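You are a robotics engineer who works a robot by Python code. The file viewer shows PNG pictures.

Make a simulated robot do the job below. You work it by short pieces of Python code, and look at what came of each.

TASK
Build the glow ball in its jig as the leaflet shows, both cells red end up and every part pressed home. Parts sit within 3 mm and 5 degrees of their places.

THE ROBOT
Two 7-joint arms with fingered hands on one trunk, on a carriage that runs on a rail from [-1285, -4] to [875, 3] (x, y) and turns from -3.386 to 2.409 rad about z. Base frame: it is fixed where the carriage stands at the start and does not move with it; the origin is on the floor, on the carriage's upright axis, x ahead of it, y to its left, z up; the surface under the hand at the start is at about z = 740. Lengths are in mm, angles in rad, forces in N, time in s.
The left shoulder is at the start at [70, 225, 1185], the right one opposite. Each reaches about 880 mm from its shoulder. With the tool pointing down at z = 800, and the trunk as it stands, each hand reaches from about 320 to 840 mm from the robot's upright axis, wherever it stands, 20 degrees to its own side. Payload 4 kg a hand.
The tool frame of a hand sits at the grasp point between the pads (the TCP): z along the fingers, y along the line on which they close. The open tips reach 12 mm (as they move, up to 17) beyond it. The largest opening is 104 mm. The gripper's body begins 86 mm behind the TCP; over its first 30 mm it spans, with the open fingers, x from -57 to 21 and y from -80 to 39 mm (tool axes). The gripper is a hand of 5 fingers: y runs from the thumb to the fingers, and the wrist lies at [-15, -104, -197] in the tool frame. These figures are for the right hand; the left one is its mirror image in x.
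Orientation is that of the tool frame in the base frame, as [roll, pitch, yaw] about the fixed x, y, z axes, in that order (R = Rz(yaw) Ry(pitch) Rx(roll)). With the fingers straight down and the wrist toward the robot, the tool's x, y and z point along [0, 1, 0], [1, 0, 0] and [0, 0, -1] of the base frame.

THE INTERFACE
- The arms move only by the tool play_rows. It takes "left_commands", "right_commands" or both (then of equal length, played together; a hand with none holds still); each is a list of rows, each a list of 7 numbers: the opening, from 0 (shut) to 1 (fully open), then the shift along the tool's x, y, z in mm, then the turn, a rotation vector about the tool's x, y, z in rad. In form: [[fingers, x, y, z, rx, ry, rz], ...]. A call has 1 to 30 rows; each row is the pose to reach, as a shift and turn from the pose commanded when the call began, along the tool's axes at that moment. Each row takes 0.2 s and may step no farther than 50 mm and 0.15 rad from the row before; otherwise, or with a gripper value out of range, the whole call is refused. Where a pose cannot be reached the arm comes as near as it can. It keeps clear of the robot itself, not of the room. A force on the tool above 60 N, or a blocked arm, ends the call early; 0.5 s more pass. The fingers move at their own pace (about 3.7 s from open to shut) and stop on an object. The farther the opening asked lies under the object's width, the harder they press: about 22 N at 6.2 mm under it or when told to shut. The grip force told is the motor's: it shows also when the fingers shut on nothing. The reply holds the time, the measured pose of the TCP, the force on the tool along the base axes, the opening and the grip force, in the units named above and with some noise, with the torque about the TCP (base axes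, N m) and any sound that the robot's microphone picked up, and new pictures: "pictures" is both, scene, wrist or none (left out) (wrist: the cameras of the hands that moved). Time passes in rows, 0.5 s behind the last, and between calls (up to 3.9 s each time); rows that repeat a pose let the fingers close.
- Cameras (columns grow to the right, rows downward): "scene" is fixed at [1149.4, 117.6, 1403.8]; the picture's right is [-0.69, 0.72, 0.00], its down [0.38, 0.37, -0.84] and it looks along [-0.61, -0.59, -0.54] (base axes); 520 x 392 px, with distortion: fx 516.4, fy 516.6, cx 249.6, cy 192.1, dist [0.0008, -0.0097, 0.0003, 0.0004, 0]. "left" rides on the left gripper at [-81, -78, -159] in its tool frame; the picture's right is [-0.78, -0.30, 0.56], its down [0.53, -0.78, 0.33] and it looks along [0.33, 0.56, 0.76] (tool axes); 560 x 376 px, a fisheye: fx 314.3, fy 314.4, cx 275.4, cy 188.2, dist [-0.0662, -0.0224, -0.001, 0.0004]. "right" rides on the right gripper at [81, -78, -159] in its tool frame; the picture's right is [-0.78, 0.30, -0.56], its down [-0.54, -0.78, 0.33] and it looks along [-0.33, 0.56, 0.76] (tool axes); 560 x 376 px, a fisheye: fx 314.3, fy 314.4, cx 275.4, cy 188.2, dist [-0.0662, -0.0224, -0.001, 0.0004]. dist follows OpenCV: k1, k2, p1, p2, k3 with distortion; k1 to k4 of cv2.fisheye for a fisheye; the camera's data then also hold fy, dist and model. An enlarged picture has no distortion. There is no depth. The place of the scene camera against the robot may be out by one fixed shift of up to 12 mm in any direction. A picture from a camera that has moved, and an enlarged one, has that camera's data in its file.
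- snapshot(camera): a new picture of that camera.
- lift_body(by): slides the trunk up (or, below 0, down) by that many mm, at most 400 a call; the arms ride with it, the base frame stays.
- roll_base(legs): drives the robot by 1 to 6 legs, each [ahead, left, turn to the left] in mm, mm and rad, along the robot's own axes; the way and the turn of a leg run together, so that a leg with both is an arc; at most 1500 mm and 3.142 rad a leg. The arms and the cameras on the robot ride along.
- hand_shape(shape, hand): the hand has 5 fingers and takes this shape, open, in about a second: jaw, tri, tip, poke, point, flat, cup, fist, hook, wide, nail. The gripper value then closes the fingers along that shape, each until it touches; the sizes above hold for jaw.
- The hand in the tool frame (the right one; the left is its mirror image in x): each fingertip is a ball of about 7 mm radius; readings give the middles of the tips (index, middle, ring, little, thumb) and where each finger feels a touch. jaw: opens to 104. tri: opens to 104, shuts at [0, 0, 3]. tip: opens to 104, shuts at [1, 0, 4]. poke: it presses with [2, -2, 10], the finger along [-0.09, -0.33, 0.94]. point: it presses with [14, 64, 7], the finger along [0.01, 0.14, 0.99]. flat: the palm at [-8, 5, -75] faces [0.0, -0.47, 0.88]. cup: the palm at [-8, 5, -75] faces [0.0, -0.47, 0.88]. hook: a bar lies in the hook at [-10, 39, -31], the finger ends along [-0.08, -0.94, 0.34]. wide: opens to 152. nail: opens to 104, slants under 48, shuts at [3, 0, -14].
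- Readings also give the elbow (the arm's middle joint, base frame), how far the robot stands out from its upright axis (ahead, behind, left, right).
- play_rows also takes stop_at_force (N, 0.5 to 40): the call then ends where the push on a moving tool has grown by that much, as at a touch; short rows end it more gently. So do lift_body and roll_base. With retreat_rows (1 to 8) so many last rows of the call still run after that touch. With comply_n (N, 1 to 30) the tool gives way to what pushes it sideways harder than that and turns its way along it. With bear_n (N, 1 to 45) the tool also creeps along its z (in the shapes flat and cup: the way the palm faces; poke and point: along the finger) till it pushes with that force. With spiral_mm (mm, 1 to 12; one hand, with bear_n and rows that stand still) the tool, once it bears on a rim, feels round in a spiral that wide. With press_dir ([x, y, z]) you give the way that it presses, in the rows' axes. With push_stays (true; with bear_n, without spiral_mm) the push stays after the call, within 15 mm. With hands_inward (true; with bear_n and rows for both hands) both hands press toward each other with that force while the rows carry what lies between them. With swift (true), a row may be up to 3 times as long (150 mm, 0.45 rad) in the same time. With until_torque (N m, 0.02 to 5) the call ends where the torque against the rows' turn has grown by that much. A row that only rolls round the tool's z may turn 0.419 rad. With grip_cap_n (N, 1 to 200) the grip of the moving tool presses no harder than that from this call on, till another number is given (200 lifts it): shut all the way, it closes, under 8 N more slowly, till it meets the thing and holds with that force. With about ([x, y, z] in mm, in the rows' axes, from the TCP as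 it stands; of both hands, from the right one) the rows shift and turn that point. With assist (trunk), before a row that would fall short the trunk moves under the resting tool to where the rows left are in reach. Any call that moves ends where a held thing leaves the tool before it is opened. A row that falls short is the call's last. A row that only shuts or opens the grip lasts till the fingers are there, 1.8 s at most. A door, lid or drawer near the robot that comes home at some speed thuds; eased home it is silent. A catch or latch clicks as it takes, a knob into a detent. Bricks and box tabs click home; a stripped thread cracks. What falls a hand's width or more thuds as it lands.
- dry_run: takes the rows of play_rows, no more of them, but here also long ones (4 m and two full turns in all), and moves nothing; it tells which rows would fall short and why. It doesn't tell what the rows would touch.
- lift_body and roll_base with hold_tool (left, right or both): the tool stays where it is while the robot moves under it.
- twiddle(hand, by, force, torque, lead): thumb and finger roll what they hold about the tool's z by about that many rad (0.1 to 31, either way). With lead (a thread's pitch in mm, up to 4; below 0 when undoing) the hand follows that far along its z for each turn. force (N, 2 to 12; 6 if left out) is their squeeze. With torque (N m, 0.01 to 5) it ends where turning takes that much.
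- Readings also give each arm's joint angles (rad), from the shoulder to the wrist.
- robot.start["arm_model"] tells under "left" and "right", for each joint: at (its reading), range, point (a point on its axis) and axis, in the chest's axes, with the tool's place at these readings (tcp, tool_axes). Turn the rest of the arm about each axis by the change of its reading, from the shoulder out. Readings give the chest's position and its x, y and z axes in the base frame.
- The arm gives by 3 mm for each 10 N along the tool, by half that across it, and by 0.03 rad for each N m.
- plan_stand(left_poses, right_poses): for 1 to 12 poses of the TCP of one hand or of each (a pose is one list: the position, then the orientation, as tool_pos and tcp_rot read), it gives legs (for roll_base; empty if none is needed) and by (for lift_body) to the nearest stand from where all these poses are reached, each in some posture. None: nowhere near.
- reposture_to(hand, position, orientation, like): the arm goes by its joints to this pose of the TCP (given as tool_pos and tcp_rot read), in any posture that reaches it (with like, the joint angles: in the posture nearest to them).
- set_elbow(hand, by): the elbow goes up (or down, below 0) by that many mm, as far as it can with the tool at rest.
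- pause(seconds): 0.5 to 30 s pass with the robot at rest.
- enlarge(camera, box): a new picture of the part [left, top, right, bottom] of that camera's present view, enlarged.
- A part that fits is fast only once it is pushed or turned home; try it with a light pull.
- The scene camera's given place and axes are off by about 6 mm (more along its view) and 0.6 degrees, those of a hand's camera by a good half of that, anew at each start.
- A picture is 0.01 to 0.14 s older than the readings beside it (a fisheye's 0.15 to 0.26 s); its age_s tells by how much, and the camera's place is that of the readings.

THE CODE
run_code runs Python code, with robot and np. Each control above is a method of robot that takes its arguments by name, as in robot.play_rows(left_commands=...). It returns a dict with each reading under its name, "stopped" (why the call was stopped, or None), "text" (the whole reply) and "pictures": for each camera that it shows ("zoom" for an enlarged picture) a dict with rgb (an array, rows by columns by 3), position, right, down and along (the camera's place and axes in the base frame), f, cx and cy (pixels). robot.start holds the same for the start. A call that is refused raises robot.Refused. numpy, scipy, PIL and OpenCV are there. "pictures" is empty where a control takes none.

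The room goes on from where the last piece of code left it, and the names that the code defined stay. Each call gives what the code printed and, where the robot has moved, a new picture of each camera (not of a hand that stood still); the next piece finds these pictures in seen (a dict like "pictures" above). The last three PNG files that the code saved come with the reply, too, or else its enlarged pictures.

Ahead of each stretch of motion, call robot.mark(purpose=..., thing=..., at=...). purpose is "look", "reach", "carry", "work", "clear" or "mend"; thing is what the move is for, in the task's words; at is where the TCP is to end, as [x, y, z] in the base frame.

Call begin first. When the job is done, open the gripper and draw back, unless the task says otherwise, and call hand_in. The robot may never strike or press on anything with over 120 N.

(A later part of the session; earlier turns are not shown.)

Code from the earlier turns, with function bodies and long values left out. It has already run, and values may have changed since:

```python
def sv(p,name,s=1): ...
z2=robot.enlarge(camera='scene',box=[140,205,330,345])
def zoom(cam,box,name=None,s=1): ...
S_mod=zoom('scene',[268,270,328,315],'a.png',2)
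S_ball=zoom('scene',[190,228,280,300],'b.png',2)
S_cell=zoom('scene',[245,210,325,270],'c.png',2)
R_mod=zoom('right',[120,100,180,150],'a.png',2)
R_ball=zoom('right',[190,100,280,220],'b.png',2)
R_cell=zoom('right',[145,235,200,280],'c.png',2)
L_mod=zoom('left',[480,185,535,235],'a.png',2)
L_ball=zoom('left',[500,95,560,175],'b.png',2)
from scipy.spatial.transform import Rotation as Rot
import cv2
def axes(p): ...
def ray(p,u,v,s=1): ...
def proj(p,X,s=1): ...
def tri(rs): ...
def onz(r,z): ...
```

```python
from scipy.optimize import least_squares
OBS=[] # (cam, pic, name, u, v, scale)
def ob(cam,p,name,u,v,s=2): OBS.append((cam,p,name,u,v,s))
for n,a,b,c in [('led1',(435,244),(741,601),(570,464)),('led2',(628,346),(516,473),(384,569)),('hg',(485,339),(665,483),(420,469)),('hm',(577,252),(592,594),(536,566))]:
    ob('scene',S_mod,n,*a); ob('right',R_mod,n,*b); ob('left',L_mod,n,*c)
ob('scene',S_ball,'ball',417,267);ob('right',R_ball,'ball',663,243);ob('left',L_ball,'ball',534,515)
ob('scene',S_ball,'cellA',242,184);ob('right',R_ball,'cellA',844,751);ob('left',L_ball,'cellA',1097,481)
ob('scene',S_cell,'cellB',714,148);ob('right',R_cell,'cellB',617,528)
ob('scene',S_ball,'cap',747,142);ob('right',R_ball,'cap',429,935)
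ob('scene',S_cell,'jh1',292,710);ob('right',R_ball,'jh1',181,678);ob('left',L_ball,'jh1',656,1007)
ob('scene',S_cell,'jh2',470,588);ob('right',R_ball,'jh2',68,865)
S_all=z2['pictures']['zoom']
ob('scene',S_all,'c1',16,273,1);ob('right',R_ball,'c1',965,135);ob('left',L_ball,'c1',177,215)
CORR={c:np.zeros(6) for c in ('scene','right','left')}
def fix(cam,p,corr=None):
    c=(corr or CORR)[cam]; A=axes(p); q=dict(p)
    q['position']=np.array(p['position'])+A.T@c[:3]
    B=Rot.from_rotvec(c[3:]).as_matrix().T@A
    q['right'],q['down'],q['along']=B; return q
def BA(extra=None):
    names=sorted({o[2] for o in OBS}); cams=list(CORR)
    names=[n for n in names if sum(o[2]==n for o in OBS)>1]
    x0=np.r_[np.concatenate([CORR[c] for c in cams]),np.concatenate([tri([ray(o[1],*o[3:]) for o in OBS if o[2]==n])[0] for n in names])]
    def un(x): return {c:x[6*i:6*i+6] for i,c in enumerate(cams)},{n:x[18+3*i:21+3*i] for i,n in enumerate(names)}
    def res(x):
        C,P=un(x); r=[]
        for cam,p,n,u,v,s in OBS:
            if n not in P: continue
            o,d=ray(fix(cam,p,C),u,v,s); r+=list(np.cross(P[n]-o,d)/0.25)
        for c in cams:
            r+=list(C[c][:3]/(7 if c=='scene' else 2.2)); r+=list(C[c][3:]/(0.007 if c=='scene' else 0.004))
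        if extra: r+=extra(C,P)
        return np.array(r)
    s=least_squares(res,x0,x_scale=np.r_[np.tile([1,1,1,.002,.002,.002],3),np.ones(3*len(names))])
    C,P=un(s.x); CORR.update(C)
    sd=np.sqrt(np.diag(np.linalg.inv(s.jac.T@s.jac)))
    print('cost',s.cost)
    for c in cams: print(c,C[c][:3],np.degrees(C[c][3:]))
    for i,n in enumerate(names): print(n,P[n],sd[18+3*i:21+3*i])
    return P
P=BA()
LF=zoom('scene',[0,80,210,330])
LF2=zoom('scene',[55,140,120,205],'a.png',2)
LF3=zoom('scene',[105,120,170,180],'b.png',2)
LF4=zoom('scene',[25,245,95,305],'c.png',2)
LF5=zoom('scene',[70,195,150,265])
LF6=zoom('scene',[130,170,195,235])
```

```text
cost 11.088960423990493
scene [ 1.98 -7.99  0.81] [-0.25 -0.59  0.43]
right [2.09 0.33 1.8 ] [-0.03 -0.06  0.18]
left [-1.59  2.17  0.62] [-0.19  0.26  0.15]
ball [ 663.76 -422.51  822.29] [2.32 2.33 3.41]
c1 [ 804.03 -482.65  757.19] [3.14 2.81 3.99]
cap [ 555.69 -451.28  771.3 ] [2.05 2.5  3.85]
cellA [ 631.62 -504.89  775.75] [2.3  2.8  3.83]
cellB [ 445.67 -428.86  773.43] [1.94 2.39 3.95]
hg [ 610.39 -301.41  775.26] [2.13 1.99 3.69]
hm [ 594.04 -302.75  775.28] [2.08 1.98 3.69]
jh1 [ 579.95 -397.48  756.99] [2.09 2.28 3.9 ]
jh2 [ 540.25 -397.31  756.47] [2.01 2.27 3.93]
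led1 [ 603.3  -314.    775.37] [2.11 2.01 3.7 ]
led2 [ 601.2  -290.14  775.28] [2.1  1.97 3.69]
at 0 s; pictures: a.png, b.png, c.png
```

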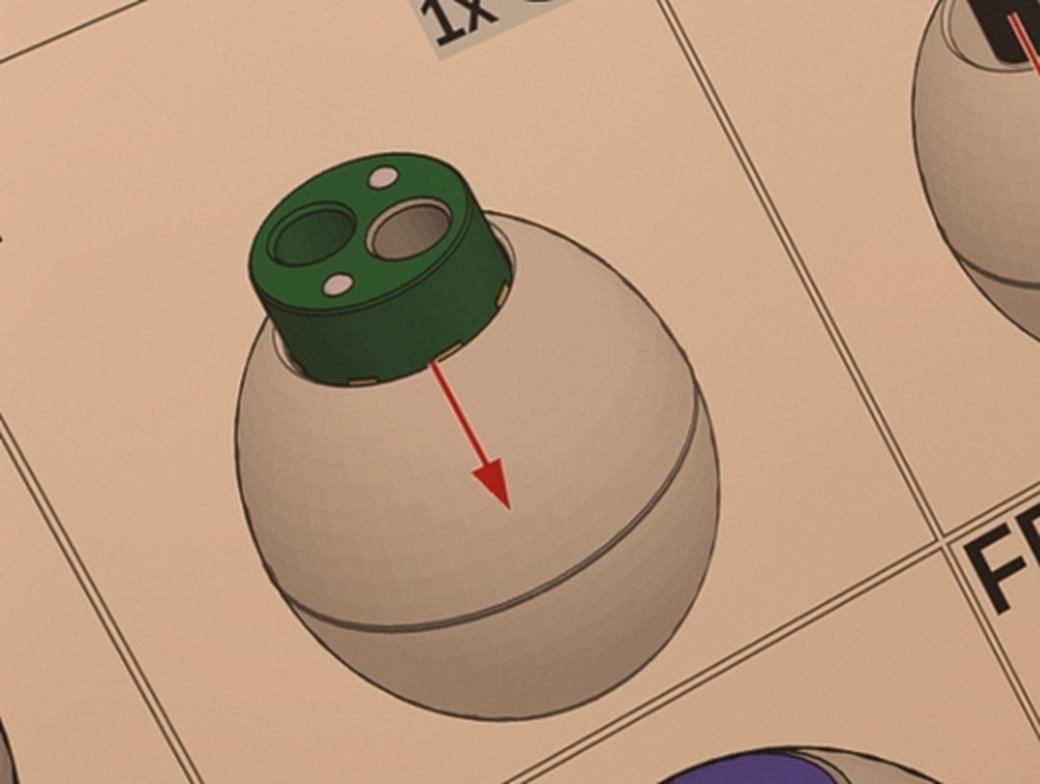

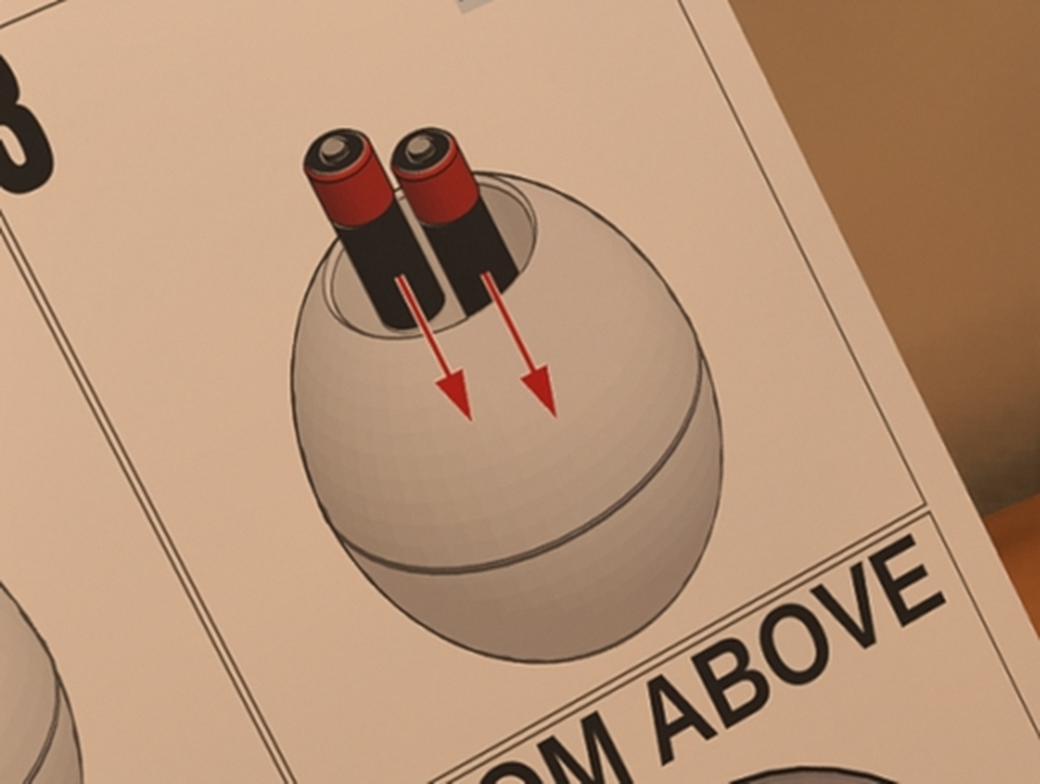

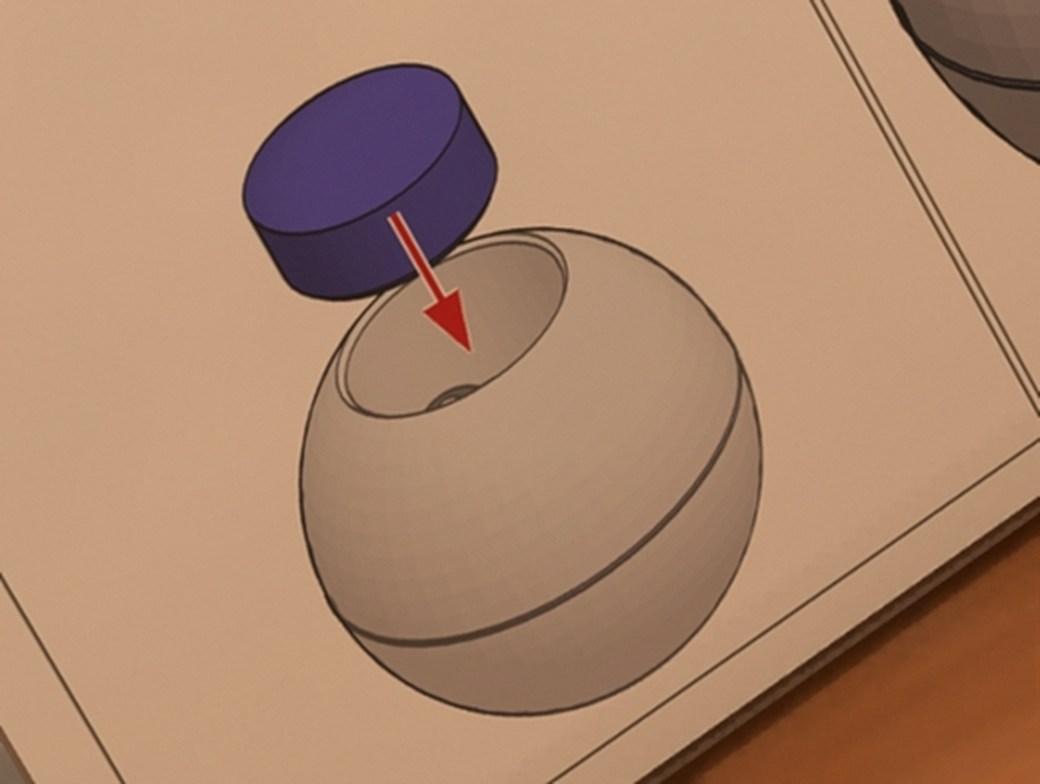

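```python
q=fix('scene',LF)
BR=onz(ray(q,349,210),746);BL=onz(ray(q,94,388),746)
ex=(BR-BL)/np.linalg.norm(BR-BL)
o,d=ray(q,254,14); t=((BR-o)@ex)/(d@ex); TR=o+t*d
ey=(TR-BR)/np.linalg.norm(TR-BR); print(BL,BR,TR,ex,ey)
nrm=np.cross(ex,ey)
def rect(p,size=130,res=4):
    q=fix('scene',p); o,d=ray(q,260,196); c=o+d*((BR-o)@nrm)/(d@nrm)
    g=(np.arange(size*res)-size*res/2)/res
    X=c+g[None,:,None]*ex-g[:,None,None]*ey
    uv=proj(q,X.reshape(-1,3)).reshape(len(g),len(g),2).astype(np.float32)
    return cv2.remap(p['rgb'],uv[...,0],uv[...,1],cv2.INTER_CUBIC)
sv(np.vstack([np.hstack([rect(LF2),rect(LF3)]),np.hstack([rect(LF4),rect(LF5)])]),'a.png')
def top(cam,p,c,size=50,res=10):
    q=fix(cam,p); g=(np.arange(size*res)-size*res/2)/res
    X=np.array(c)+g[None,:,None]*np.array([1,0,0])-g[:,None,None]*np.array([0,1,0])
    uv=proj(q,X.reshape(-1,3)).reshape(len(g),len(g),2).astype(np.float32)
    return cv2.remap(p['rgb'],uv[...,0],uv[...,1],cv2.INTER_CUBIC)
mc=(P['hg']+P['hm'])/2
sv(np.vstack([np.hstack([top('scene',S_mod,mc),top('right',R_mod,mc),top('left',L_mod,mc)]),np.hstack([top('scene',S_ball,P['ball']),top('right',R_ball,P['ball']),top('left',L_ball,P['ball'])])]),'b.png')
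zoom('scene',[200,25,380,225],'c.png',2);
```

```text
[ 962.29 -580.9   746.  ] [ 549.43 -634.07  746.  ] [ 568.43 -781.63 1008.13] [-0.99 -0.13  0.  ] [ 0.06 -0.49  0.87]
at 0 s; pictures: a.png, b.png, c.png
```

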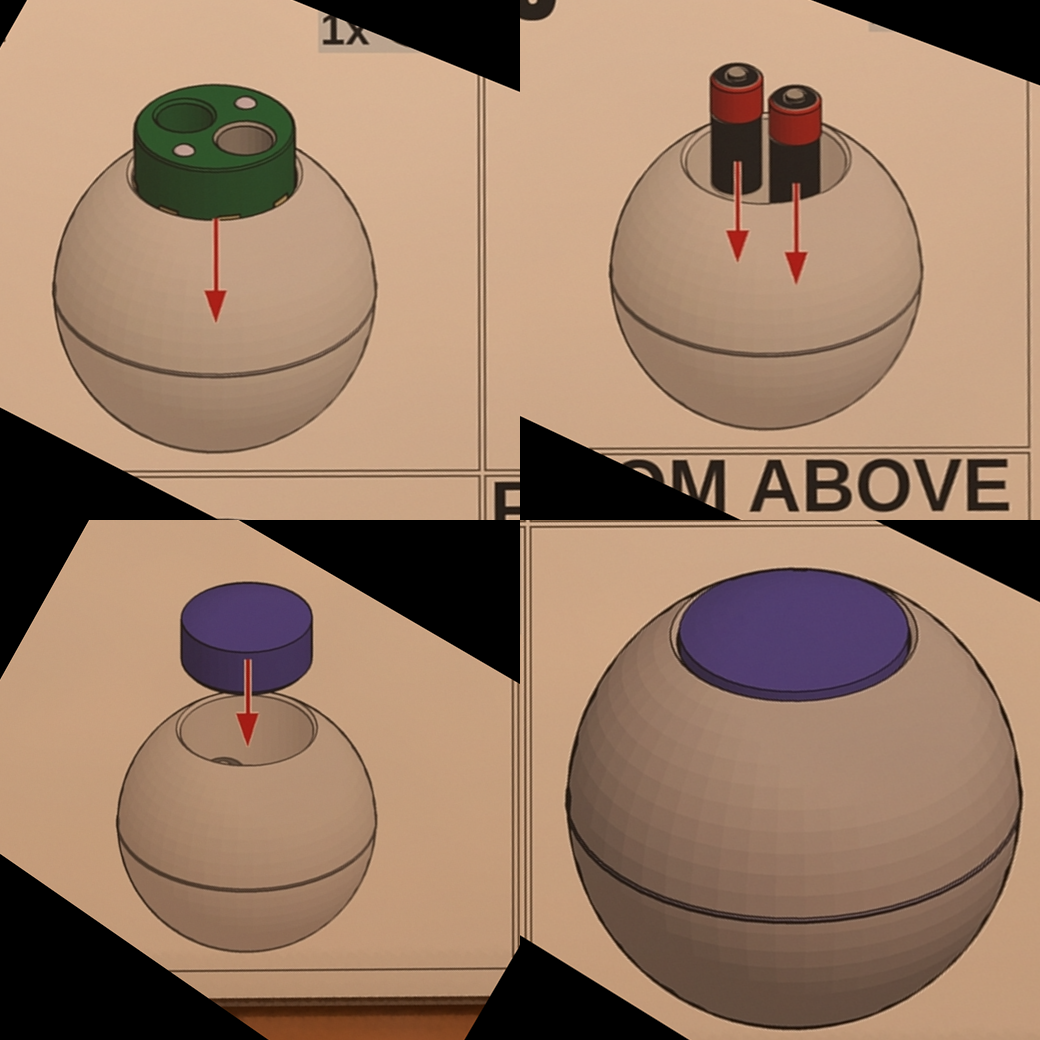

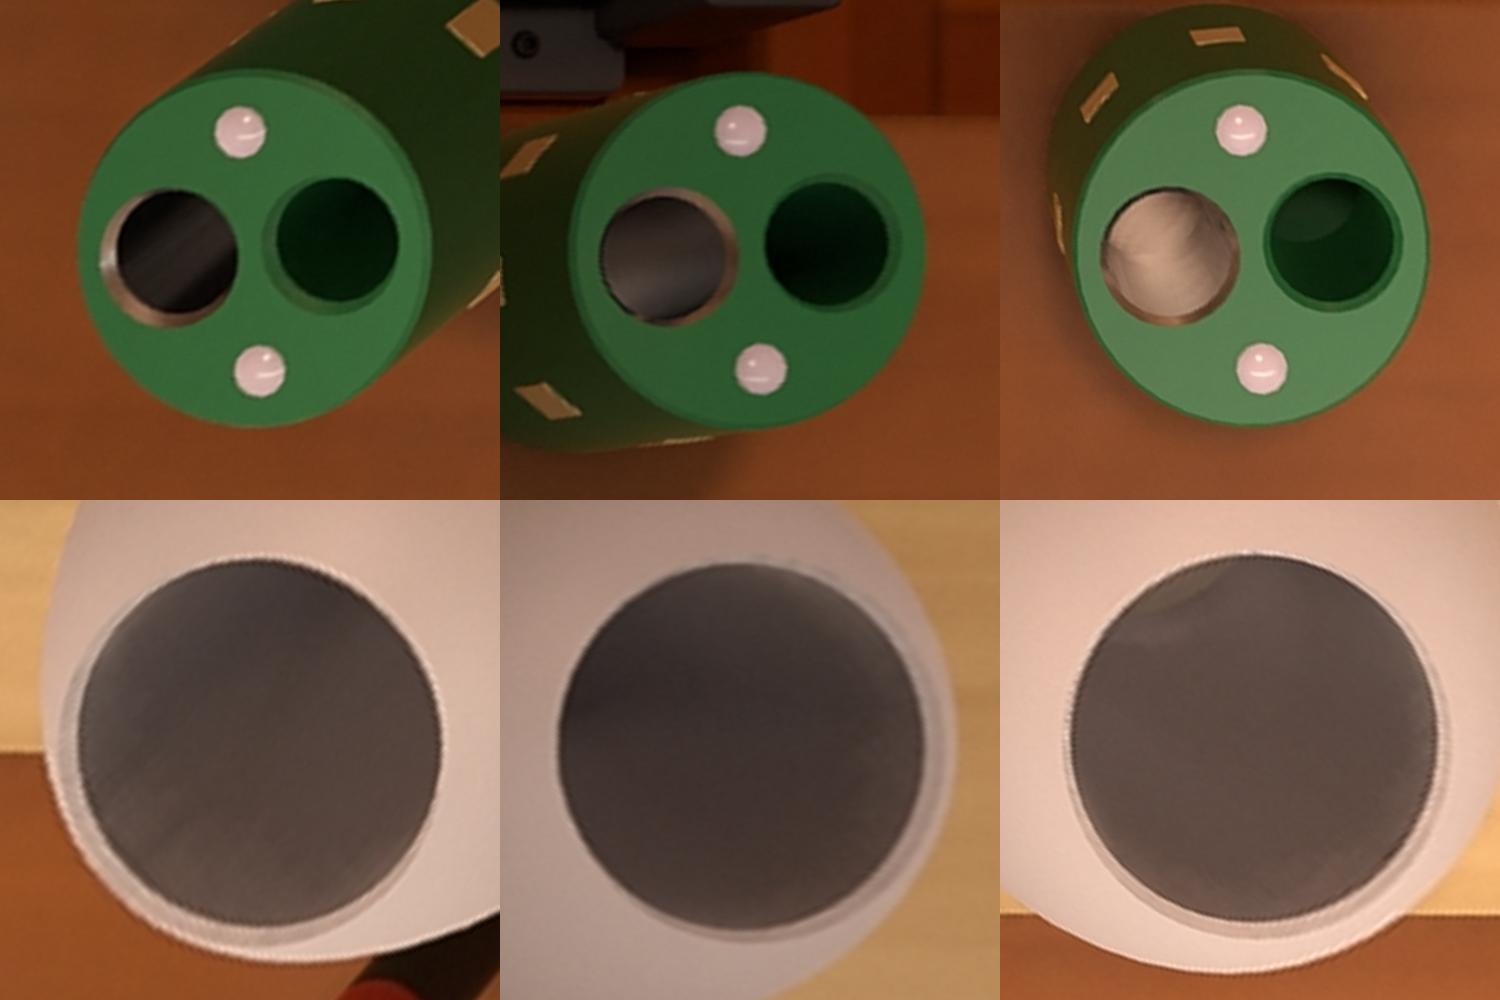

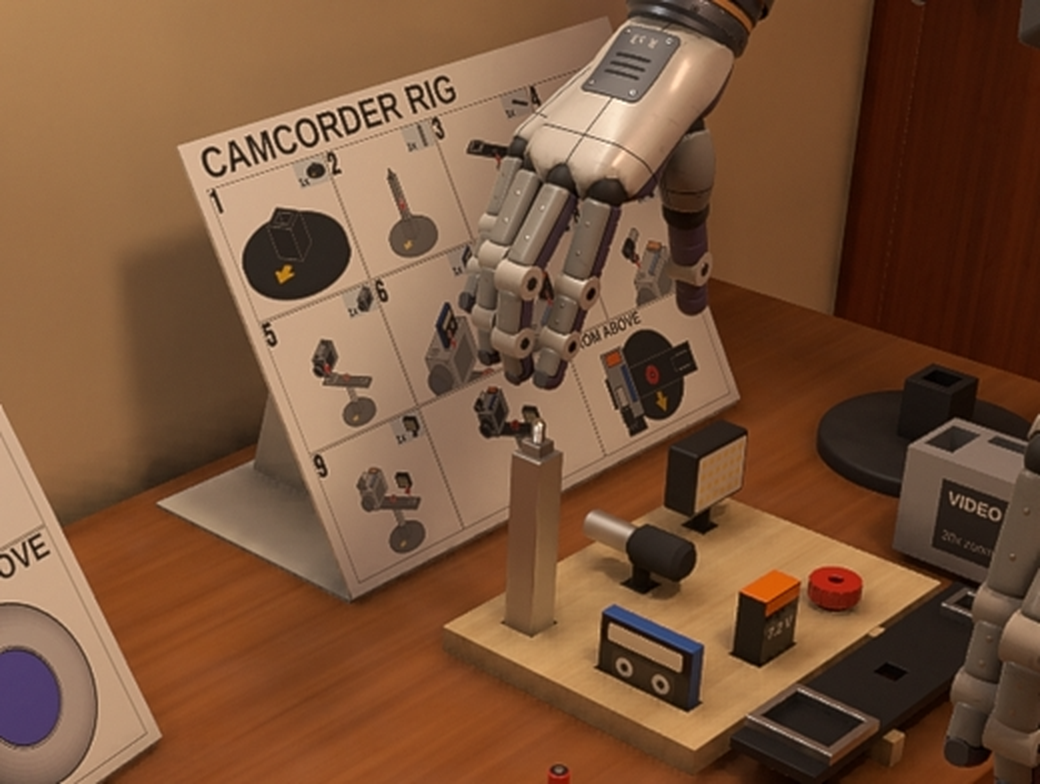

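```python
from scipy.interpolate import CubicSpline, PchipInterpolator
def Rdown(yaw_deg=0): return Rot.from_euler('xyz',[np.pi,0,np.pi/2+np.radians(yaw_deg)])
CMD={'p':np.array([417.4,-434.1,1013.3]),'R':Rot.from_matrix(np.array(robot.start['arm_model']['right']['tool_axes']).T),'g':1.0}
LAST={}
def show(r,h='right'):
    LAST.update(r)
    print('\n'.join(l for l in r['text'].split('\n') if not l.startswith(('left_' if h=='right' else 'right_','stands','chest axes','trunk'))))
def torows(poses):
    Ri=CMD['R'].inv()
    return [[float(np.clip(g,0,1))]+[float(v) for v in Ri.apply(np.array(p)-CMD['p'])]+[float(v) for v in (Ri*R).as_rotvec()] for g,p,R in poses]
def path(wps,R=None,g=None,step=32,n=None):
    W=np.array([CMD['p']]+[np.array(w,float) for w in wps]); R=CMD['R'] if R is None else R; g=CMD['g'] if g is None else g
    L=np.r_[0,np.cumsum(np.linalg.norm(np.diff(W,axis=0),axis=1)+1e-6)]
    f=PchipInterpolator(L,W); rv=(CMD['R'].inv()*R).as_rotvec()
    n=n or int(max(2,np.ceil(1.5*L[-1]/step),np.ceil(1.5*np.linalg.norm(rv)/0.12)))
    t=np.arange(1,n+1)/n; s=3*t**2-2*t**3
    return [(g,f(si*L[-1]),CMD['R']*Rot.from_rotvec(rv*si)) for si in s]
def play(poses,**kw):
    r=robot.play_rows(right_commands=torows(poses),**kw)
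    CMD['g'],CMD['p'],CMD['R']=poses[-1][0],np.array(poses[-1][1]),poses[-1][2]
    if r['stopped'] or 'bear_n' in kw or 'comply_n' in kw:
        CMD['p']=np.array(r['right_tool_pos'],float); print('** resync',r['stopped'])
    show(r); print('cmd',CMD['p']); return r
def dry(poses): print(robot.dry_run(right_commands=torows(poses))['text'])
dry([(1,[602,-302,820],Rdown(5)),(1,[602,-302,770],Rdown(5)),(1,[602,-302,870],Rdown(5)),(1,[664,-422,870],Rdown()),(1,[664,-422,805],Rdown()),(1,[664,-422,870],Rdown()),(1,[632,-505,870],Rdown()),(1,[632,-505,770],Rdown()),(1,[632,-505,870],Rdown()),(1,[446,-429,870],Rdown()),(1,[446,-429,770],Rdown())])
s0=fix('scene',robot.start['pictures']['scene'])
pb=onz(ray(s0,292,184),757);print('post base',pb)
o,d=ray(s0,294,131); t=np.linalg.norm(pb[:2]-o[:2])/np.linalg.norm(d[:2]); print('post top',o+t*d)
print('cassette',onz(ray(s0,311,196),757),onz(ray(s0,335,207),757))
```

```text
right hand would fall short: row 2, 5, 6, 8, 9 (row 2: joint 1, 2 at its end (1 is at the shoulder); short by 47.0 mm and 0.0 rad; another posture of the arm reaches the last pose; with assist the robot looks for a place from which the rows are in reach)
right fingertips at the last pose, as now bent (base frame): [[504.0, -423.0, 767.0], [505.0, -440.0, 766.0], [505.0, -457.0, 770.0], [503.0, -472.0, 789.0], [387.0, -429.0, 768.0]]
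post base [ 322.65 -553.79  757.  ]
post top [ 322.67 -553.82  897.47]
cassette [ 332.96 -487.57  757.  ] [ 331.7  -420.29  757.  ]
at 0 s; pictures: scene
```

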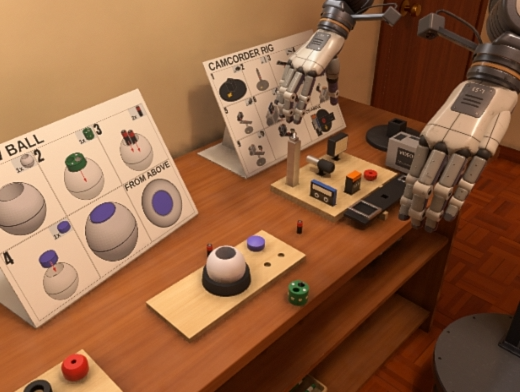

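```python
AM=robot.start['arm_model']['right']
def fk(qj,chest=np.array([0,0,1185.]),AM=AM):
    R=np.eye(3);t=np.zeros(3);pts=[]
    for i in range(7):
        p=np.array(AM['point'][i]);a=np.array(AM['axis'][i]);a=a/np.linalg.norm(a)
        pts.append(R@p+t+chest)
        Ri=Rot.from_rotvec(a*(qj[i]-AM['at'][i])).as_matrix()
        t=t+R@(p-Ri@p);R=R@Ri
    return R@np.array(AM['tcp'])+t+chest,Rot.from_matrix(R@np.array(AM['tool_axes']).T),np.array(pts)
rng=np.array(AM['range'])
def iks(p,R,N=40,chest=np.array([0,0,1185.])):
    out=[];rs=np.random.RandomState(0)
    for k in range(N):
        q0=rng[:,0]+(rng[:,1]-rng[:,0])*(0.05+0.9*rs.rand(7))
        def res(q):
            a,b,_=fk(q,chest); return np.r_[(a-p)/100,(b*R.inv()).as_rotvec()*3]
        s=least_squares(res,q0,bounds=(rng[:,0],rng[:,1]),max_nfev=60)
        if s.cost<1e-6: out.append(s.x)
    return out
for q in sorted(iks(np.array([640,-420,800]),Rdown()),key=lambda q:q[1]): print(q,fk(q)[2][3],np.minimum(q-rng[:,0],rng[:,1]-q).min().round(2))
rp=[np.pi,0,np.pi/2]
print(robot.plan_stand(right_poses=[[602,-302,770]+rp,[664,-422,805]+rp,[632,-505,770]+rp,[446,-429,770]+rp])['text'])
```

```text
[ 1.28 -0.24  1.71  1.33 -0.68 -1.1  -1.39] [ 390.01 -163.4  1085.91] 0.16
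[ 1.53 -0.15  2.12  1.33  2.25  0.9   1.52] [ 408.2  -191.41 1162.41] 0.25
[ 0.71 -0.05  0.79  1.33 -0.09 -1.34 -0.77] [ 303.58 -221.95  937.11] 0.35
[ 1.69 -0.02  2.4   1.33  2.1   0.73  1.35] [ 409.61 -231.27 1210.44] 0.16
[ 0.67 -0.01  0.72  1.33 -0.03 -1.35 -0.71] [ 294.35 -235.08  928.9 ] 0.39
[ 0.53  0.25  0.33  1.33  0.29 -1.3  -0.38] [ 250.7  -315.76  910.91] 0.65
[ 0.48  0.56 -0.08  1.33  0.59 -1.16 -0.07] [ 221.7  -405.13  938.91] 0.85
[ 0.5   0.65 -0.2   1.33  0.67 -1.11  0.01] [ 218.01 -426.52  953.7 ] 0.9
[ 0.55  0.77 -0.41  1.33  0.78 -1.02  0.13] [ 216.   -455.98  981.65] 0.99
[ 0.55  0.78 -0.42  1.33  0.78 -1.01  0.14] [ 216.03 -457.39  983.28] 0.99
[ 1.76  0.85 -2.56  1.33  1.3  -0.22  0.87] [ 301.44 -473.35 1212.89] 0.0
[ 1.76  0.85 -2.56  1.33  1.3  -0.23  0.87] [ 301.03 -473.79 1212.36] 0.01
[ 1.76  0.85 -2.56  1.33 -1.84  0.23 -2.27] [ 300.95 -473.87 1212.29] 0.01
[ 0.71  0.92 -0.78  1.33  0.92 -0.87  0.29] [ 221.04 -487.96 1029.89] 1.14
[ 0.84  0.99 -1.02  1.33  1.   -0.78  0.37] [ 227.45 -499.21 1058.38] 1.18
[ 1.51  0.99 -2.08  1.33  1.23 -0.44  0.67] [ 268.83 -500.64 1162.57] 0.49
[ 0.9   1.   -1.12  1.33 -2.12  0.75 -2.74] [ 230.18 -502.08 1068.44] 0.26
[ 1.41  1.02 -1.91  1.33  1.19 -0.5   0.62] [ 260.63 -504.67 1146.72] 0.65
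[ 1.03  1.03 -1.33  1.33  1.07 -0.68  0.46] [ 237.16 -506.27 1090.33] 1.18
legs: [[71.8, 0.2, 0.0]]
by: 0.0
at 0 s; pictures: scene
```

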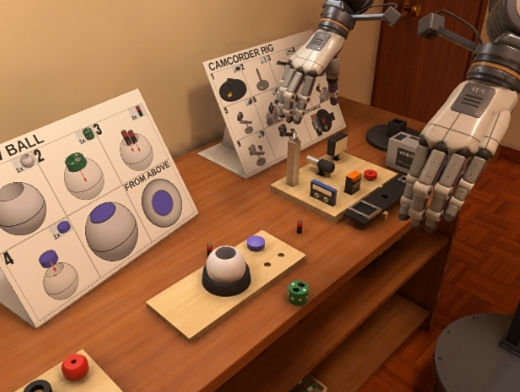

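```python
def ikn(p,R,q0):
    def res(q):
        a,b,_=fk(q); return np.r_[(a-p),(b*R.inv()).as_rotvec()*300,(q-q0)*0.5]
    return least_squares(res,q0,bounds=(rng[:,0],rng[:,1])).x
qg=np.array([0.84,0.99,-1.02,1.33,1.0,-0.78,0.37])
for p in ([602,-302,850],[602,-302,770],[664,-422,805],[664,-422,880],[632,-505,770],[446,-429,770],[556,-451,770]):
    q=ikn(np.array(p),Rdown(),qg); print(p,q,fk(q)[0],fk(q)[2][3])
q1=ikn(np.array([602,-302,835]),Rdown(5),qg); q0=np.array(AM['at'])
for s in np.linspace(0,1,11):
    a,b,pts=fk(q0+(q1-q0)*s); print(round(s,1),a,b.apply([0,0,1]),pts[3],pts[5])
```

```text
[602, -302, 850] [ 0.84  0.97 -1.01  1.73  0.75 -1.07  0.76] [ 602. -302.  850.] [ 231.45 -495.6  1055.66]
[602, -302, 770] [ 0.72  0.89 -1.02  1.6   0.63 -0.92  0.77] [ 602. -302.  770.] [ 226.52 -479.45 1021.37]
[664, -422, 805] [ 0.89  0.92 -1.02  1.22  1.03 -0.8   0.3 ] [ 664. -422.  805.] [ 247.26 -485.68 1055.99]
[664, -422, 880] [ 0.99  0.98 -0.99  1.33  1.06 -0.95  0.31] [ 664. -422.  880.] [ 245.   -498.75 1082.74]
[632, -505, 770] [ 0.79  1.   -0.96  1.08  1.25 -0.67  0.  ] [ 632. -505.  770.] [ 219.24 -501.36 1053.21]
[446, -429, 770] [ 0.5   1.47 -1.15  1.92  0.57 -0.52  1.02] [ 446. -429.  770.] [ 101.57 -561.69 1144.25]
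[556, -451, 770] [ 0.65  1.21 -1.04  1.54  0.96 -0.62  0.5 ] [ 556. -451.  770.] [ 160.91 -536.85 1082.52]
0.0 [ 417.3 -433.9 1013.2] [-0. -0. -1.] [ 109.7 -425.6 1457.4] [ 313.  -448.6 1210.5]
0.1 [ 431.87 -468.03 1009.36] [ 0.09 -0.01 -1.  ] [  84.43 -466.63 1424.63] [ 309.83 -474.   1196.69]
0.2 [ 443.62 -495.51  996.7 ] [ 0.15 -0.02 -0.99] [  66.03 -501.55 1383.81] [ 310.35 -493.4  1176.3 ]
0.3 [ 455.17 -513.54  976.01] [ 0.18 -0.03 -0.98] [  56.08 -529.47 1337.06] [ 316.12 -505.38 1151.  ]
0.4 [ 468.68 -519.95  949.34] [ 0.19 -0.02 -0.98] [  55.6  -549.71 1286.86] [ 328.16 -508.78 1122.98]
0.5 [ 485.54 -513.37  919.66] [ 0.18 -0.01 -0.98] [  64.96 -561.76 1235.86] [ 346.78 -502.72 1094.75]
0.6 [ 506.1  -493.37  890.4 ] [ 0.16  0.   -0.99] [  83.87 -565.33 1186.73] [ 371.55 -486.7  1068.94]
0.7 [ 529.74 -460.5   864.89] [ 0.12  0.02 -0.99] [ 111.41 -560.34 1141.98] [ 401.3  -460.58 1047.99]
0.8 [ 554.98 -416.17  845.98] [ 0.08  0.03 -1.  ] [ 146.09 -546.93 1103.83] [ 434.17 -424.62 1034.01]
0.9 [ 579.81 -362.48  835.68] [ 0.04  0.02 -1.  ] [ 185.93 -525.45 1074.05] [ 467.75 -379.44 1028.5 ]
1.0 [ 602. -302.  835.] [-0.  0. -1.] [ 228.56 -496.45 1053.88] [ 499.34 -326.06 1032.24]
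at 0 s; pictures: none, as the robot has not moved
```

```python
robot.mark(purpose='reach',thing='green light module',at=[602,-302,771])
r=robot.hand_shape(shape='tri',hand='right'); print(r['right_fingertips'])
tgt=np.array([602,-302,870.]); q1=ikn(tgt,Rdown(5),qg)
r=robot.reposture_to(hand='right',position=tgt.tolist(),orientation=[np.pi,0,np.pi/2+np.radians(5)],like=q1.tolist()); show(r)
CMD.update(p=tgt,R=Rdown(5),g=1.0)
```

```text
[[8.0, 58.1, 3.3], [-8.8, 59.1, 4.8], [-24.9, -6.9, -49.9], [-35.8, -8.9, -54.4], [-0.9, -58.9, 2.1]]
clock: 4.5
right_tool_pos: [601.4, -301.9, 869.9]
right_tcp_rot: [-3.141, -0.001, 1.66]
right_contact_force: [0.5, 0.1, 0.9]
right_torque: [-0.03, 0.0, 0.05]
right_opening: 102.4
right_gripper_force: 0.1
right_shape: tri
right_fingertips: [[8.0, 58.1, 3.3], [-8.8, 59.1, 4.8], [-25.7, -7.6, -54.7], [-36.8, -7.9, -61.4], [-0.1, -59.6, 1.9]]
right_joint angles: [0.86, 0.988, -0.972, 1.742, 0.841, -1.065, 0.632]
right_elbow: [228.4, -500.6, 1062.9]
robot x, y, heading: [2.1, -1.4, 0.005]
chest position: [-0.2, 1.0, 1183.9]
at 4 s; pictures: scene, right
```

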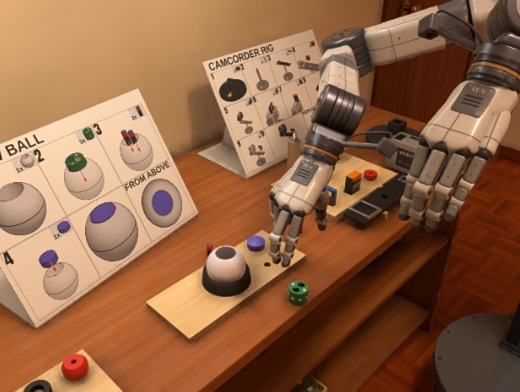

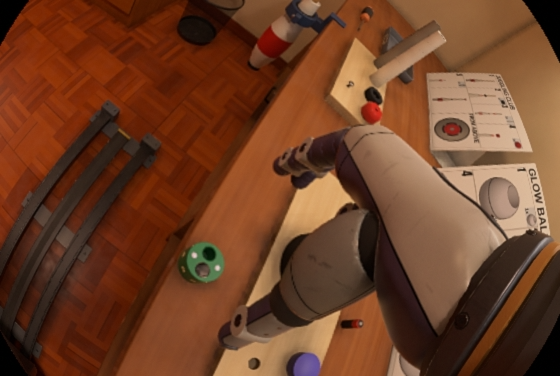

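```python
def zat(cam,X,half,name=None,s=2):
    p=robot.snapshot(camera=cam)['pictures'][cam]
    u,v=proj(fix(cam,p),X)[0]; H,W=p['rgb'].shape[:2]
    hy=half*(392/520 if cam=='scene' else 1)
    return zoom(cam,[int(max(0,u-half)),int(max(0,v-hy)),int(min(W,u+half)),int(min(H,v+hy))],name,s)
R2_mod=zat('right',mc,32,'a.png')
R2_j=zoom('right',[235,300,375,376],'b.png',2)
S2_h=zoom('scene',[255,180,355,275],'c.png',2)
for n in ('led1','led2','hg','hm'): print(n,proj(fix('right',R2_mod),P[n],2))
for n in ('cellA','jh1','cap'): print(n,proj(fix('right',R2_j),P[n],2))
def tips(r=None):
    r=r or LAST
    return np.array(r['right_tool_pos'])+Rot.from_euler('xyz',r['right_tcp_rot']).apply(r['right_fingertips'])
print(proj(fix('scene',S2_h),tips(),2))
print(R2_mod['position'],R2_j['position'],R2_mod['along'],R2_j['along'])
```

```text
led1 [[753.05 618.39]]
led2 [[429.98 447.51]]
hg [[646.58 417.82]]
hm [[538.46 656.25]]
cellA [[962.74 419.06]]
jh1 [[300.27 435.31]]
cap [[585.61 797.35]]
[[353.01 709.93]
 [280.03 683.34]
 [415.83 249.67]
 [372.43 202.16]
 [648.   402.06]]
[ 515.3 -226.7 1028.4] [ 515.3 -226.7 1028.4] [ 0.58 -0.28 -0.76] [ 0.58 -0.28 -0.76]
at 4 s; pictures: a.png, b.png, c.png
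```

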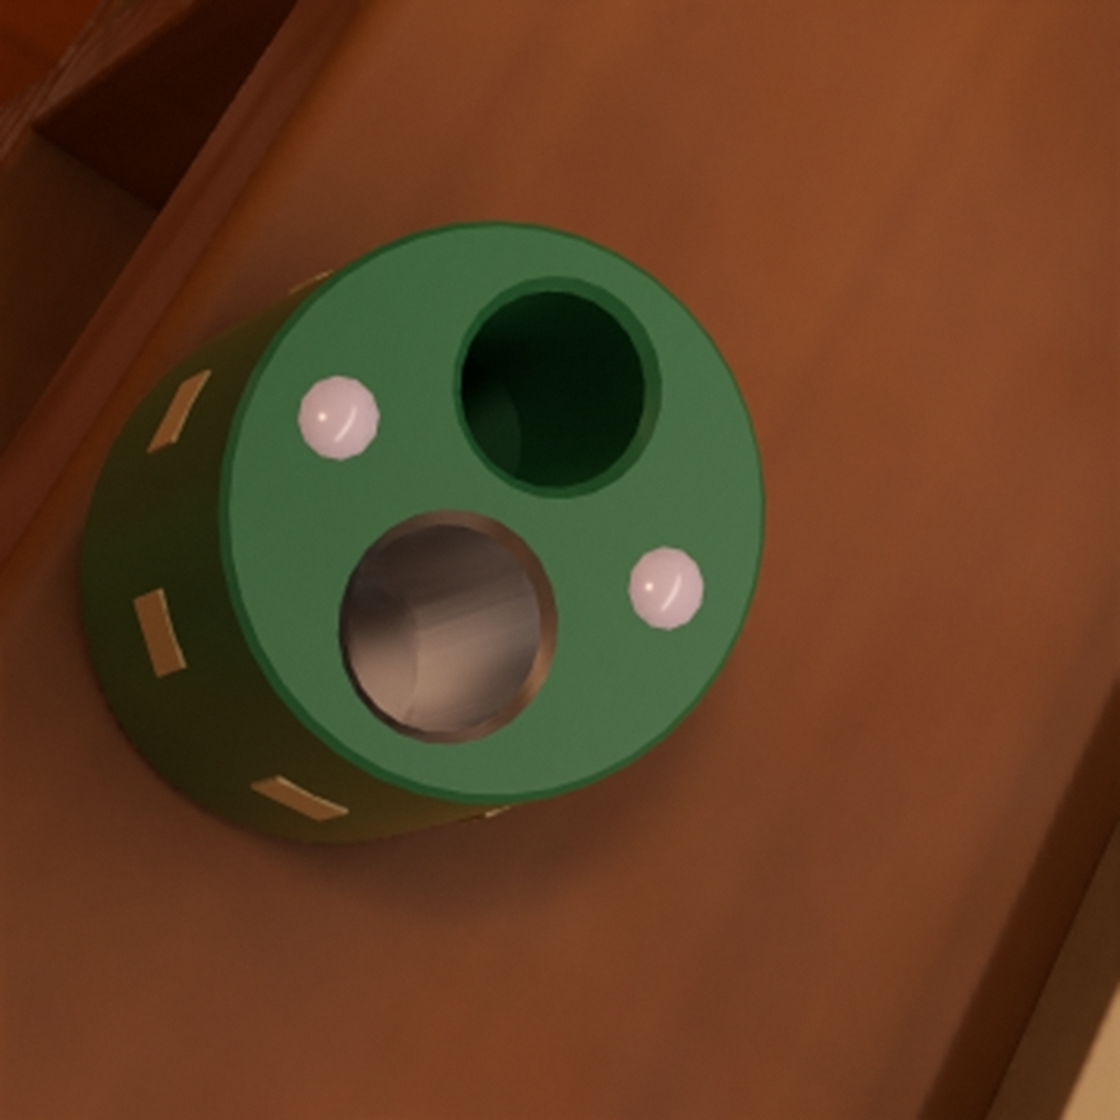

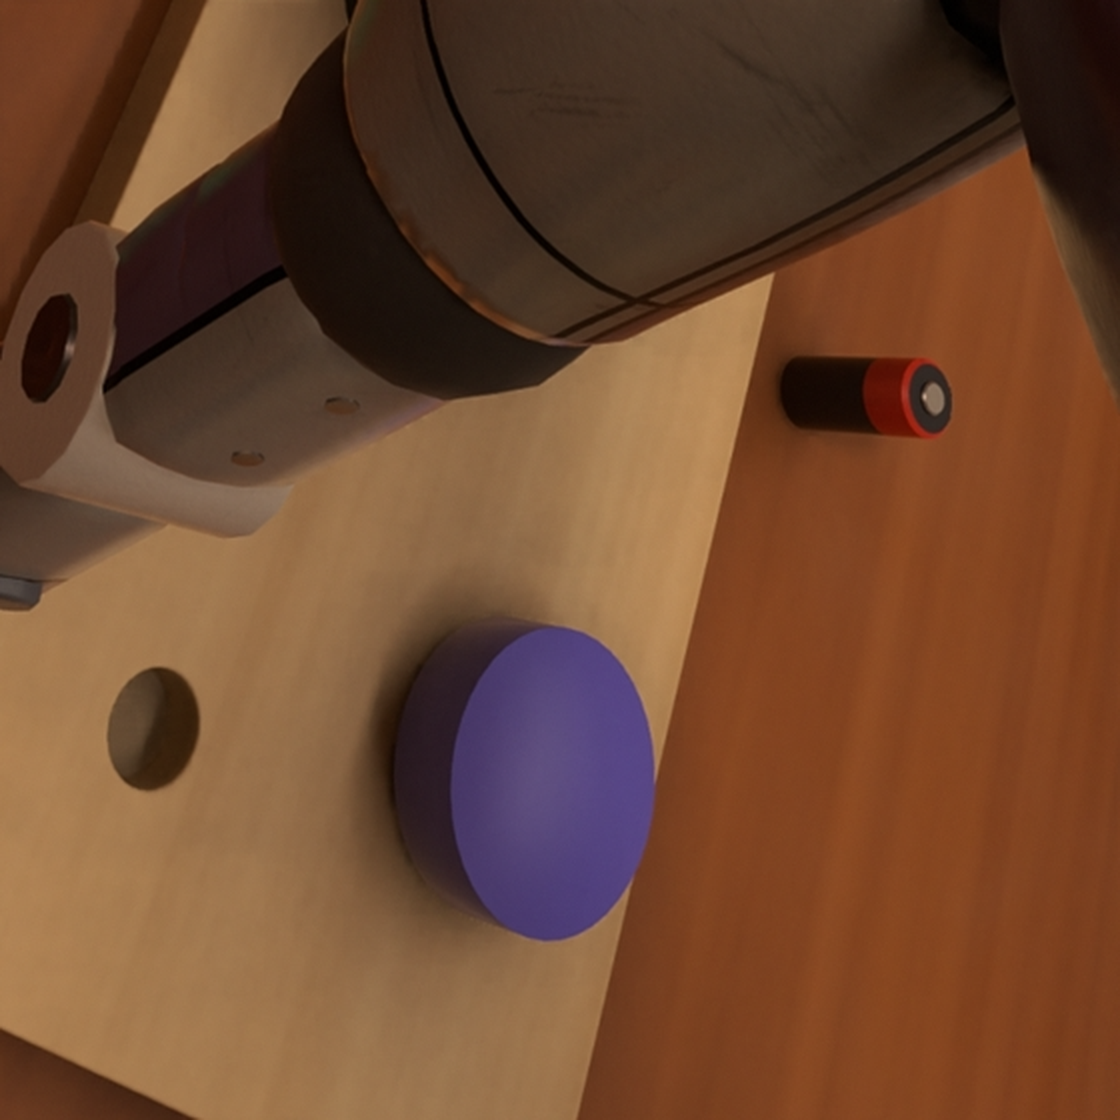

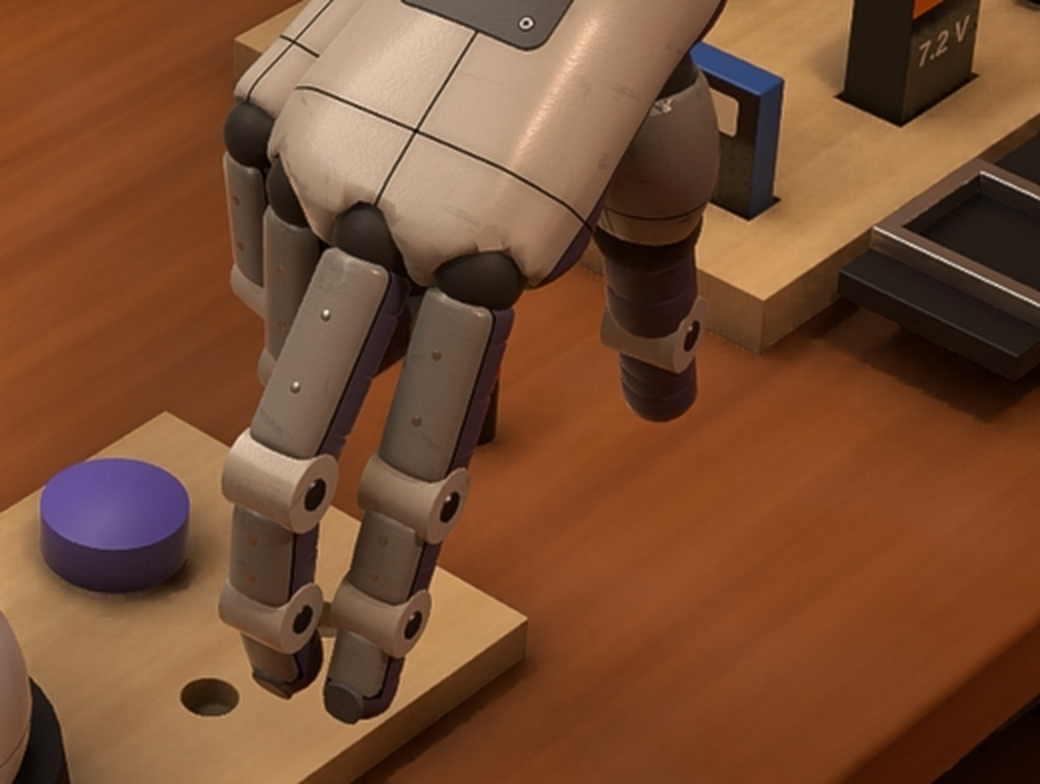

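```python
for n,a in [('led1',(666,588)),('led2',(339,417)),('hg',(558,387)),('hm',(448,627))]: ob('right',R2_mod,n,*a)
for n,a in [('cellA',(933,398)),('cap',(553,782)),('jh2',(153.5,728))]: ob('right',R2_j,n,*a)
T=tips()
KNOWN=[('scene',S2_h,T[0],360,690,2,1.2),('scene',S2_h,T[1],288,663,2,1.2),('scene',S2_h,T[4],658,387,2,1.0)]
def BA(extra=None):
    names=sorted({o[2] for o in OBS}); cams=list(CORR)
    names=[n for n in names if sum(o[2]==n for o in OBS)>1]
    views=sorted({tuple(o[1]['position']) for o in OBS if o[0]=='right'})
    k=18+3*len(names)
    x0=np.r_[np.concatenate([CORR[c] for c in cams]),np.concatenate([tri([ray(o[1],*o[3:]) for o in OBS if o[2]==n])[0] for n in names]),np.zeros(6*len(views))]
    def un(x): return {c:x[6*i:6*i+6] for i,c in enumerate(cams)},{n:x[18+3*i:21+3*i] for i,n in enumerate(names)},{v:x[k+6*i:k+6*i+6] for i,v in enumerate(views)}
    def res(x):
        C,P,V=un(x); r=[]
        for cam,p,n,u,v,s in OBS:
            if n not in P: continue
            CC={cam:C[cam]+(V[tuple(p['position'])] if cam=='right' else 0)}
            o,d=ray(fix(cam,p,CC),u,v,s); r+=list(np.cross(P[n]-o,d)/(0.5 if n in('ball','cap') else 0.2))
        for cam,p,X,u,v,s,sg in KNOWN:
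            o,d=ray(fix(cam,p,C),u,v,s); r+=list(np.cross(X-o,d)/sg)
        for c in cams:
            r+=list(C[c][:3]/(7 if c=='scene' else 2.2)); r+=list(C[c][3:]/(0.007 if c=='scene' else 0.004))
        for v in views: r+=list(V[v][:3]/.3)+list(V[v][3:]/.001)
        r+=[(P['jh1'][2]-P['jh2'][2])/.1,(P['jh1'][2]-P['c1'][2])/.1,(P['cellA'][2]-P['cellB'][2])/.1]
        if extra: r+=extra(C,P)
        return np.array(r)
    s=least_squares(res,x0,x_scale='jac')
    C,P,V=un(s.x); CORR.update(C)
    sd=np.sqrt(np.diag(np.linalg.inv(s.jac.T@s.jac)))
    print('cost',s.cost)
    for c in cams: print(c,C[c][:3],np.degrees(C[c][3:]))
    for v in views: print(V[v][:3],np.degrees(V[v][3:]))
    for i,n in enumerate(names): print(n,P[n],sd[18+3*i:21+3*i])
    return P
P=BA()
```

```text
cost 50.5299198111639
scene [  1.96  -2.53 -10.02] [-0.11 -0.8  -0.12]
right [5.28 3.92 3.64] [ 0.27 -0.27 -0.07]
left [-1.51  2.54 -0.56] [-0.59 -0.03 -0.22]
[-0.48  0.03 -0.21] [ 0.06 -0.13 -0.11]
[0.58 0.04 0.28] [-0.04  0.11  0.11]
ball [ 666.85 -423.63  817.19] [1.29 1.26 1.3 ]
c1 [ 809.36 -482.63  751.32] [1.43 1.42 1.3 ]
cap [ 557.45 -453.45  766.31] [1.39 1.3  1.38]
cellA [ 635.15 -507.09  769.99] [1.38 1.33 1.3 ]
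cellB [ 446.05 -431.53  769.89] [1.42 1.21 1.31]
hg [ 611.39 -301.4   770.08] [1.19 1.1  1.29]
hm [ 594.82 -302.93  770.17] [1.2  1.1  1.29]
jh1 [ 581.54 -398.89  751.41] [1.3  1.2  1.29]
jh2 [ 541.31 -399.08  751.44] [1.33 1.2  1.29]
led1 [ 604.33 -314.21  770.2 ] [1.2  1.12 1.28]
led2 [ 601.98 -290.1   770.16] [1.19 1.09 1.3 ]
at 4 s; pictures: none, as the robot has not moved
```

```python
r=robot.snapshot(camera='right'); print(r['text'], r.keys()); print({a:b for a,b in r['pictures']['right'].items() if a!='rgb'})
R2b=zat('right',mc,32,'a.png')
print(R2b['position'],R2b['cx'],R2b['cy'],R2b['f'],R2_mod['cx'],R2_mod['cy'],R2_mod['f'])
for cam,p,n,u,v,s in OBS:
    o,d=ray(fix(cam,p),u,v,s); e=(P[n]-o)-((P[n]-o)@d)*d; print(cam,n,e)
for cam,p,X,u,v,s,sg in KNOWN:
    o,d=ray(fix(cam,p),u,v,s); e=(X-o)-((X-o)@d)*d; print(cam,'tip',e)
```

```text
taken dict_keys(['stopped', 'text', 'taken', 'pictures'])
{'position': array([ 515.3, -226.7, 1028.4]), 'right': array([ 0.36, -0.75,  0.56]), 'down': array([-0.73, -0.6 , -0.33]), 'along': array([ 0.58, -0.28, -0.76]), 'f': 314.3, 'cx': 275.4, 'cy': 188.2, 'fy': 314.4, 'dist': array([-0.07, -0.02, -0.  ,  0.  ]), 'model': 'fisheye', 'age_s': 0.227}
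[ 515.3 -226.7 1028.4] 754.1 -246.3 2089.1 732.5 -260.0 2089.1
scene led1 [-0.01  0.07 -0.04]
right led1 [-0.88  1.64 -0.41]
left led1 [-0.05 -0.07  0.01]
scene led2 [-0.05  0.1  -0.02]
right led2 [-0.98  1.59 -0.37]
left led2 [ 0.03 -0.07  0.02]
scene hg [-0.02  0.04 -0.  ]
right hg [-0.94  1.6  -0.41]
left hg [-0.01  0.04 -0.01]
scene hm [-0.04  0.06 -0.  ]
right hm [-0.92  1.51 -0.38]
left hm [-0.04  0.04 -0.02]
scene ball [-0.24  0.21  0.  ]
right ball [-0.35  1.19 -0.54]
left ball [ 0.24  0.26 -0.09]
scene cellA [ 0.22  0.3  -0.47]
right cellA [-0.04  1.44 -0.56]
left cellA [ 0.02 -0.13  0.1 ]
scene cellB [-0.13 -0.28  0.38]
right cellB [-0.34  1.38 -0.34]
scene cap [-0.08  0.11 -0.02]
right cap [-0.34  1.25 -0.48]
scene jh1 [ 0.15  0.05 -0.17]
right jh1 [-0.69  1.36 -0.53]
left jh1 [-0.02  0.08 -0.04]
scene jh2 [ 0.06 -0.05 -0.02]
right jh2 [-0.57  1.27 -0.4 ]
scene c1 [-0.14 -0.3   0.35]
right c1 [-0.07  2.31 -0.76]
left c1 [ 0.01  0.09 -0.05]
right led1 [ 0.52 -0.95  0.47]
right led2 [ 0.57 -0.95  0.39]
right hg [ 0.55 -1.    0.46]
right hm [ 0.59 -0.93  0.42]
right cellA [-0.54 -0.72  0.51]
right cap [ 0.1  -0.55  0.48]
right jh2 [ 0.16 -0.48  0.3 ]
scene tip [-0.2  -0.22  0.35]
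scene tip [-0.19 -0.16  0.3 ]
scene tip [ 0.63 -0.34 -0.44]
at 4 s; pictures: a.png
```

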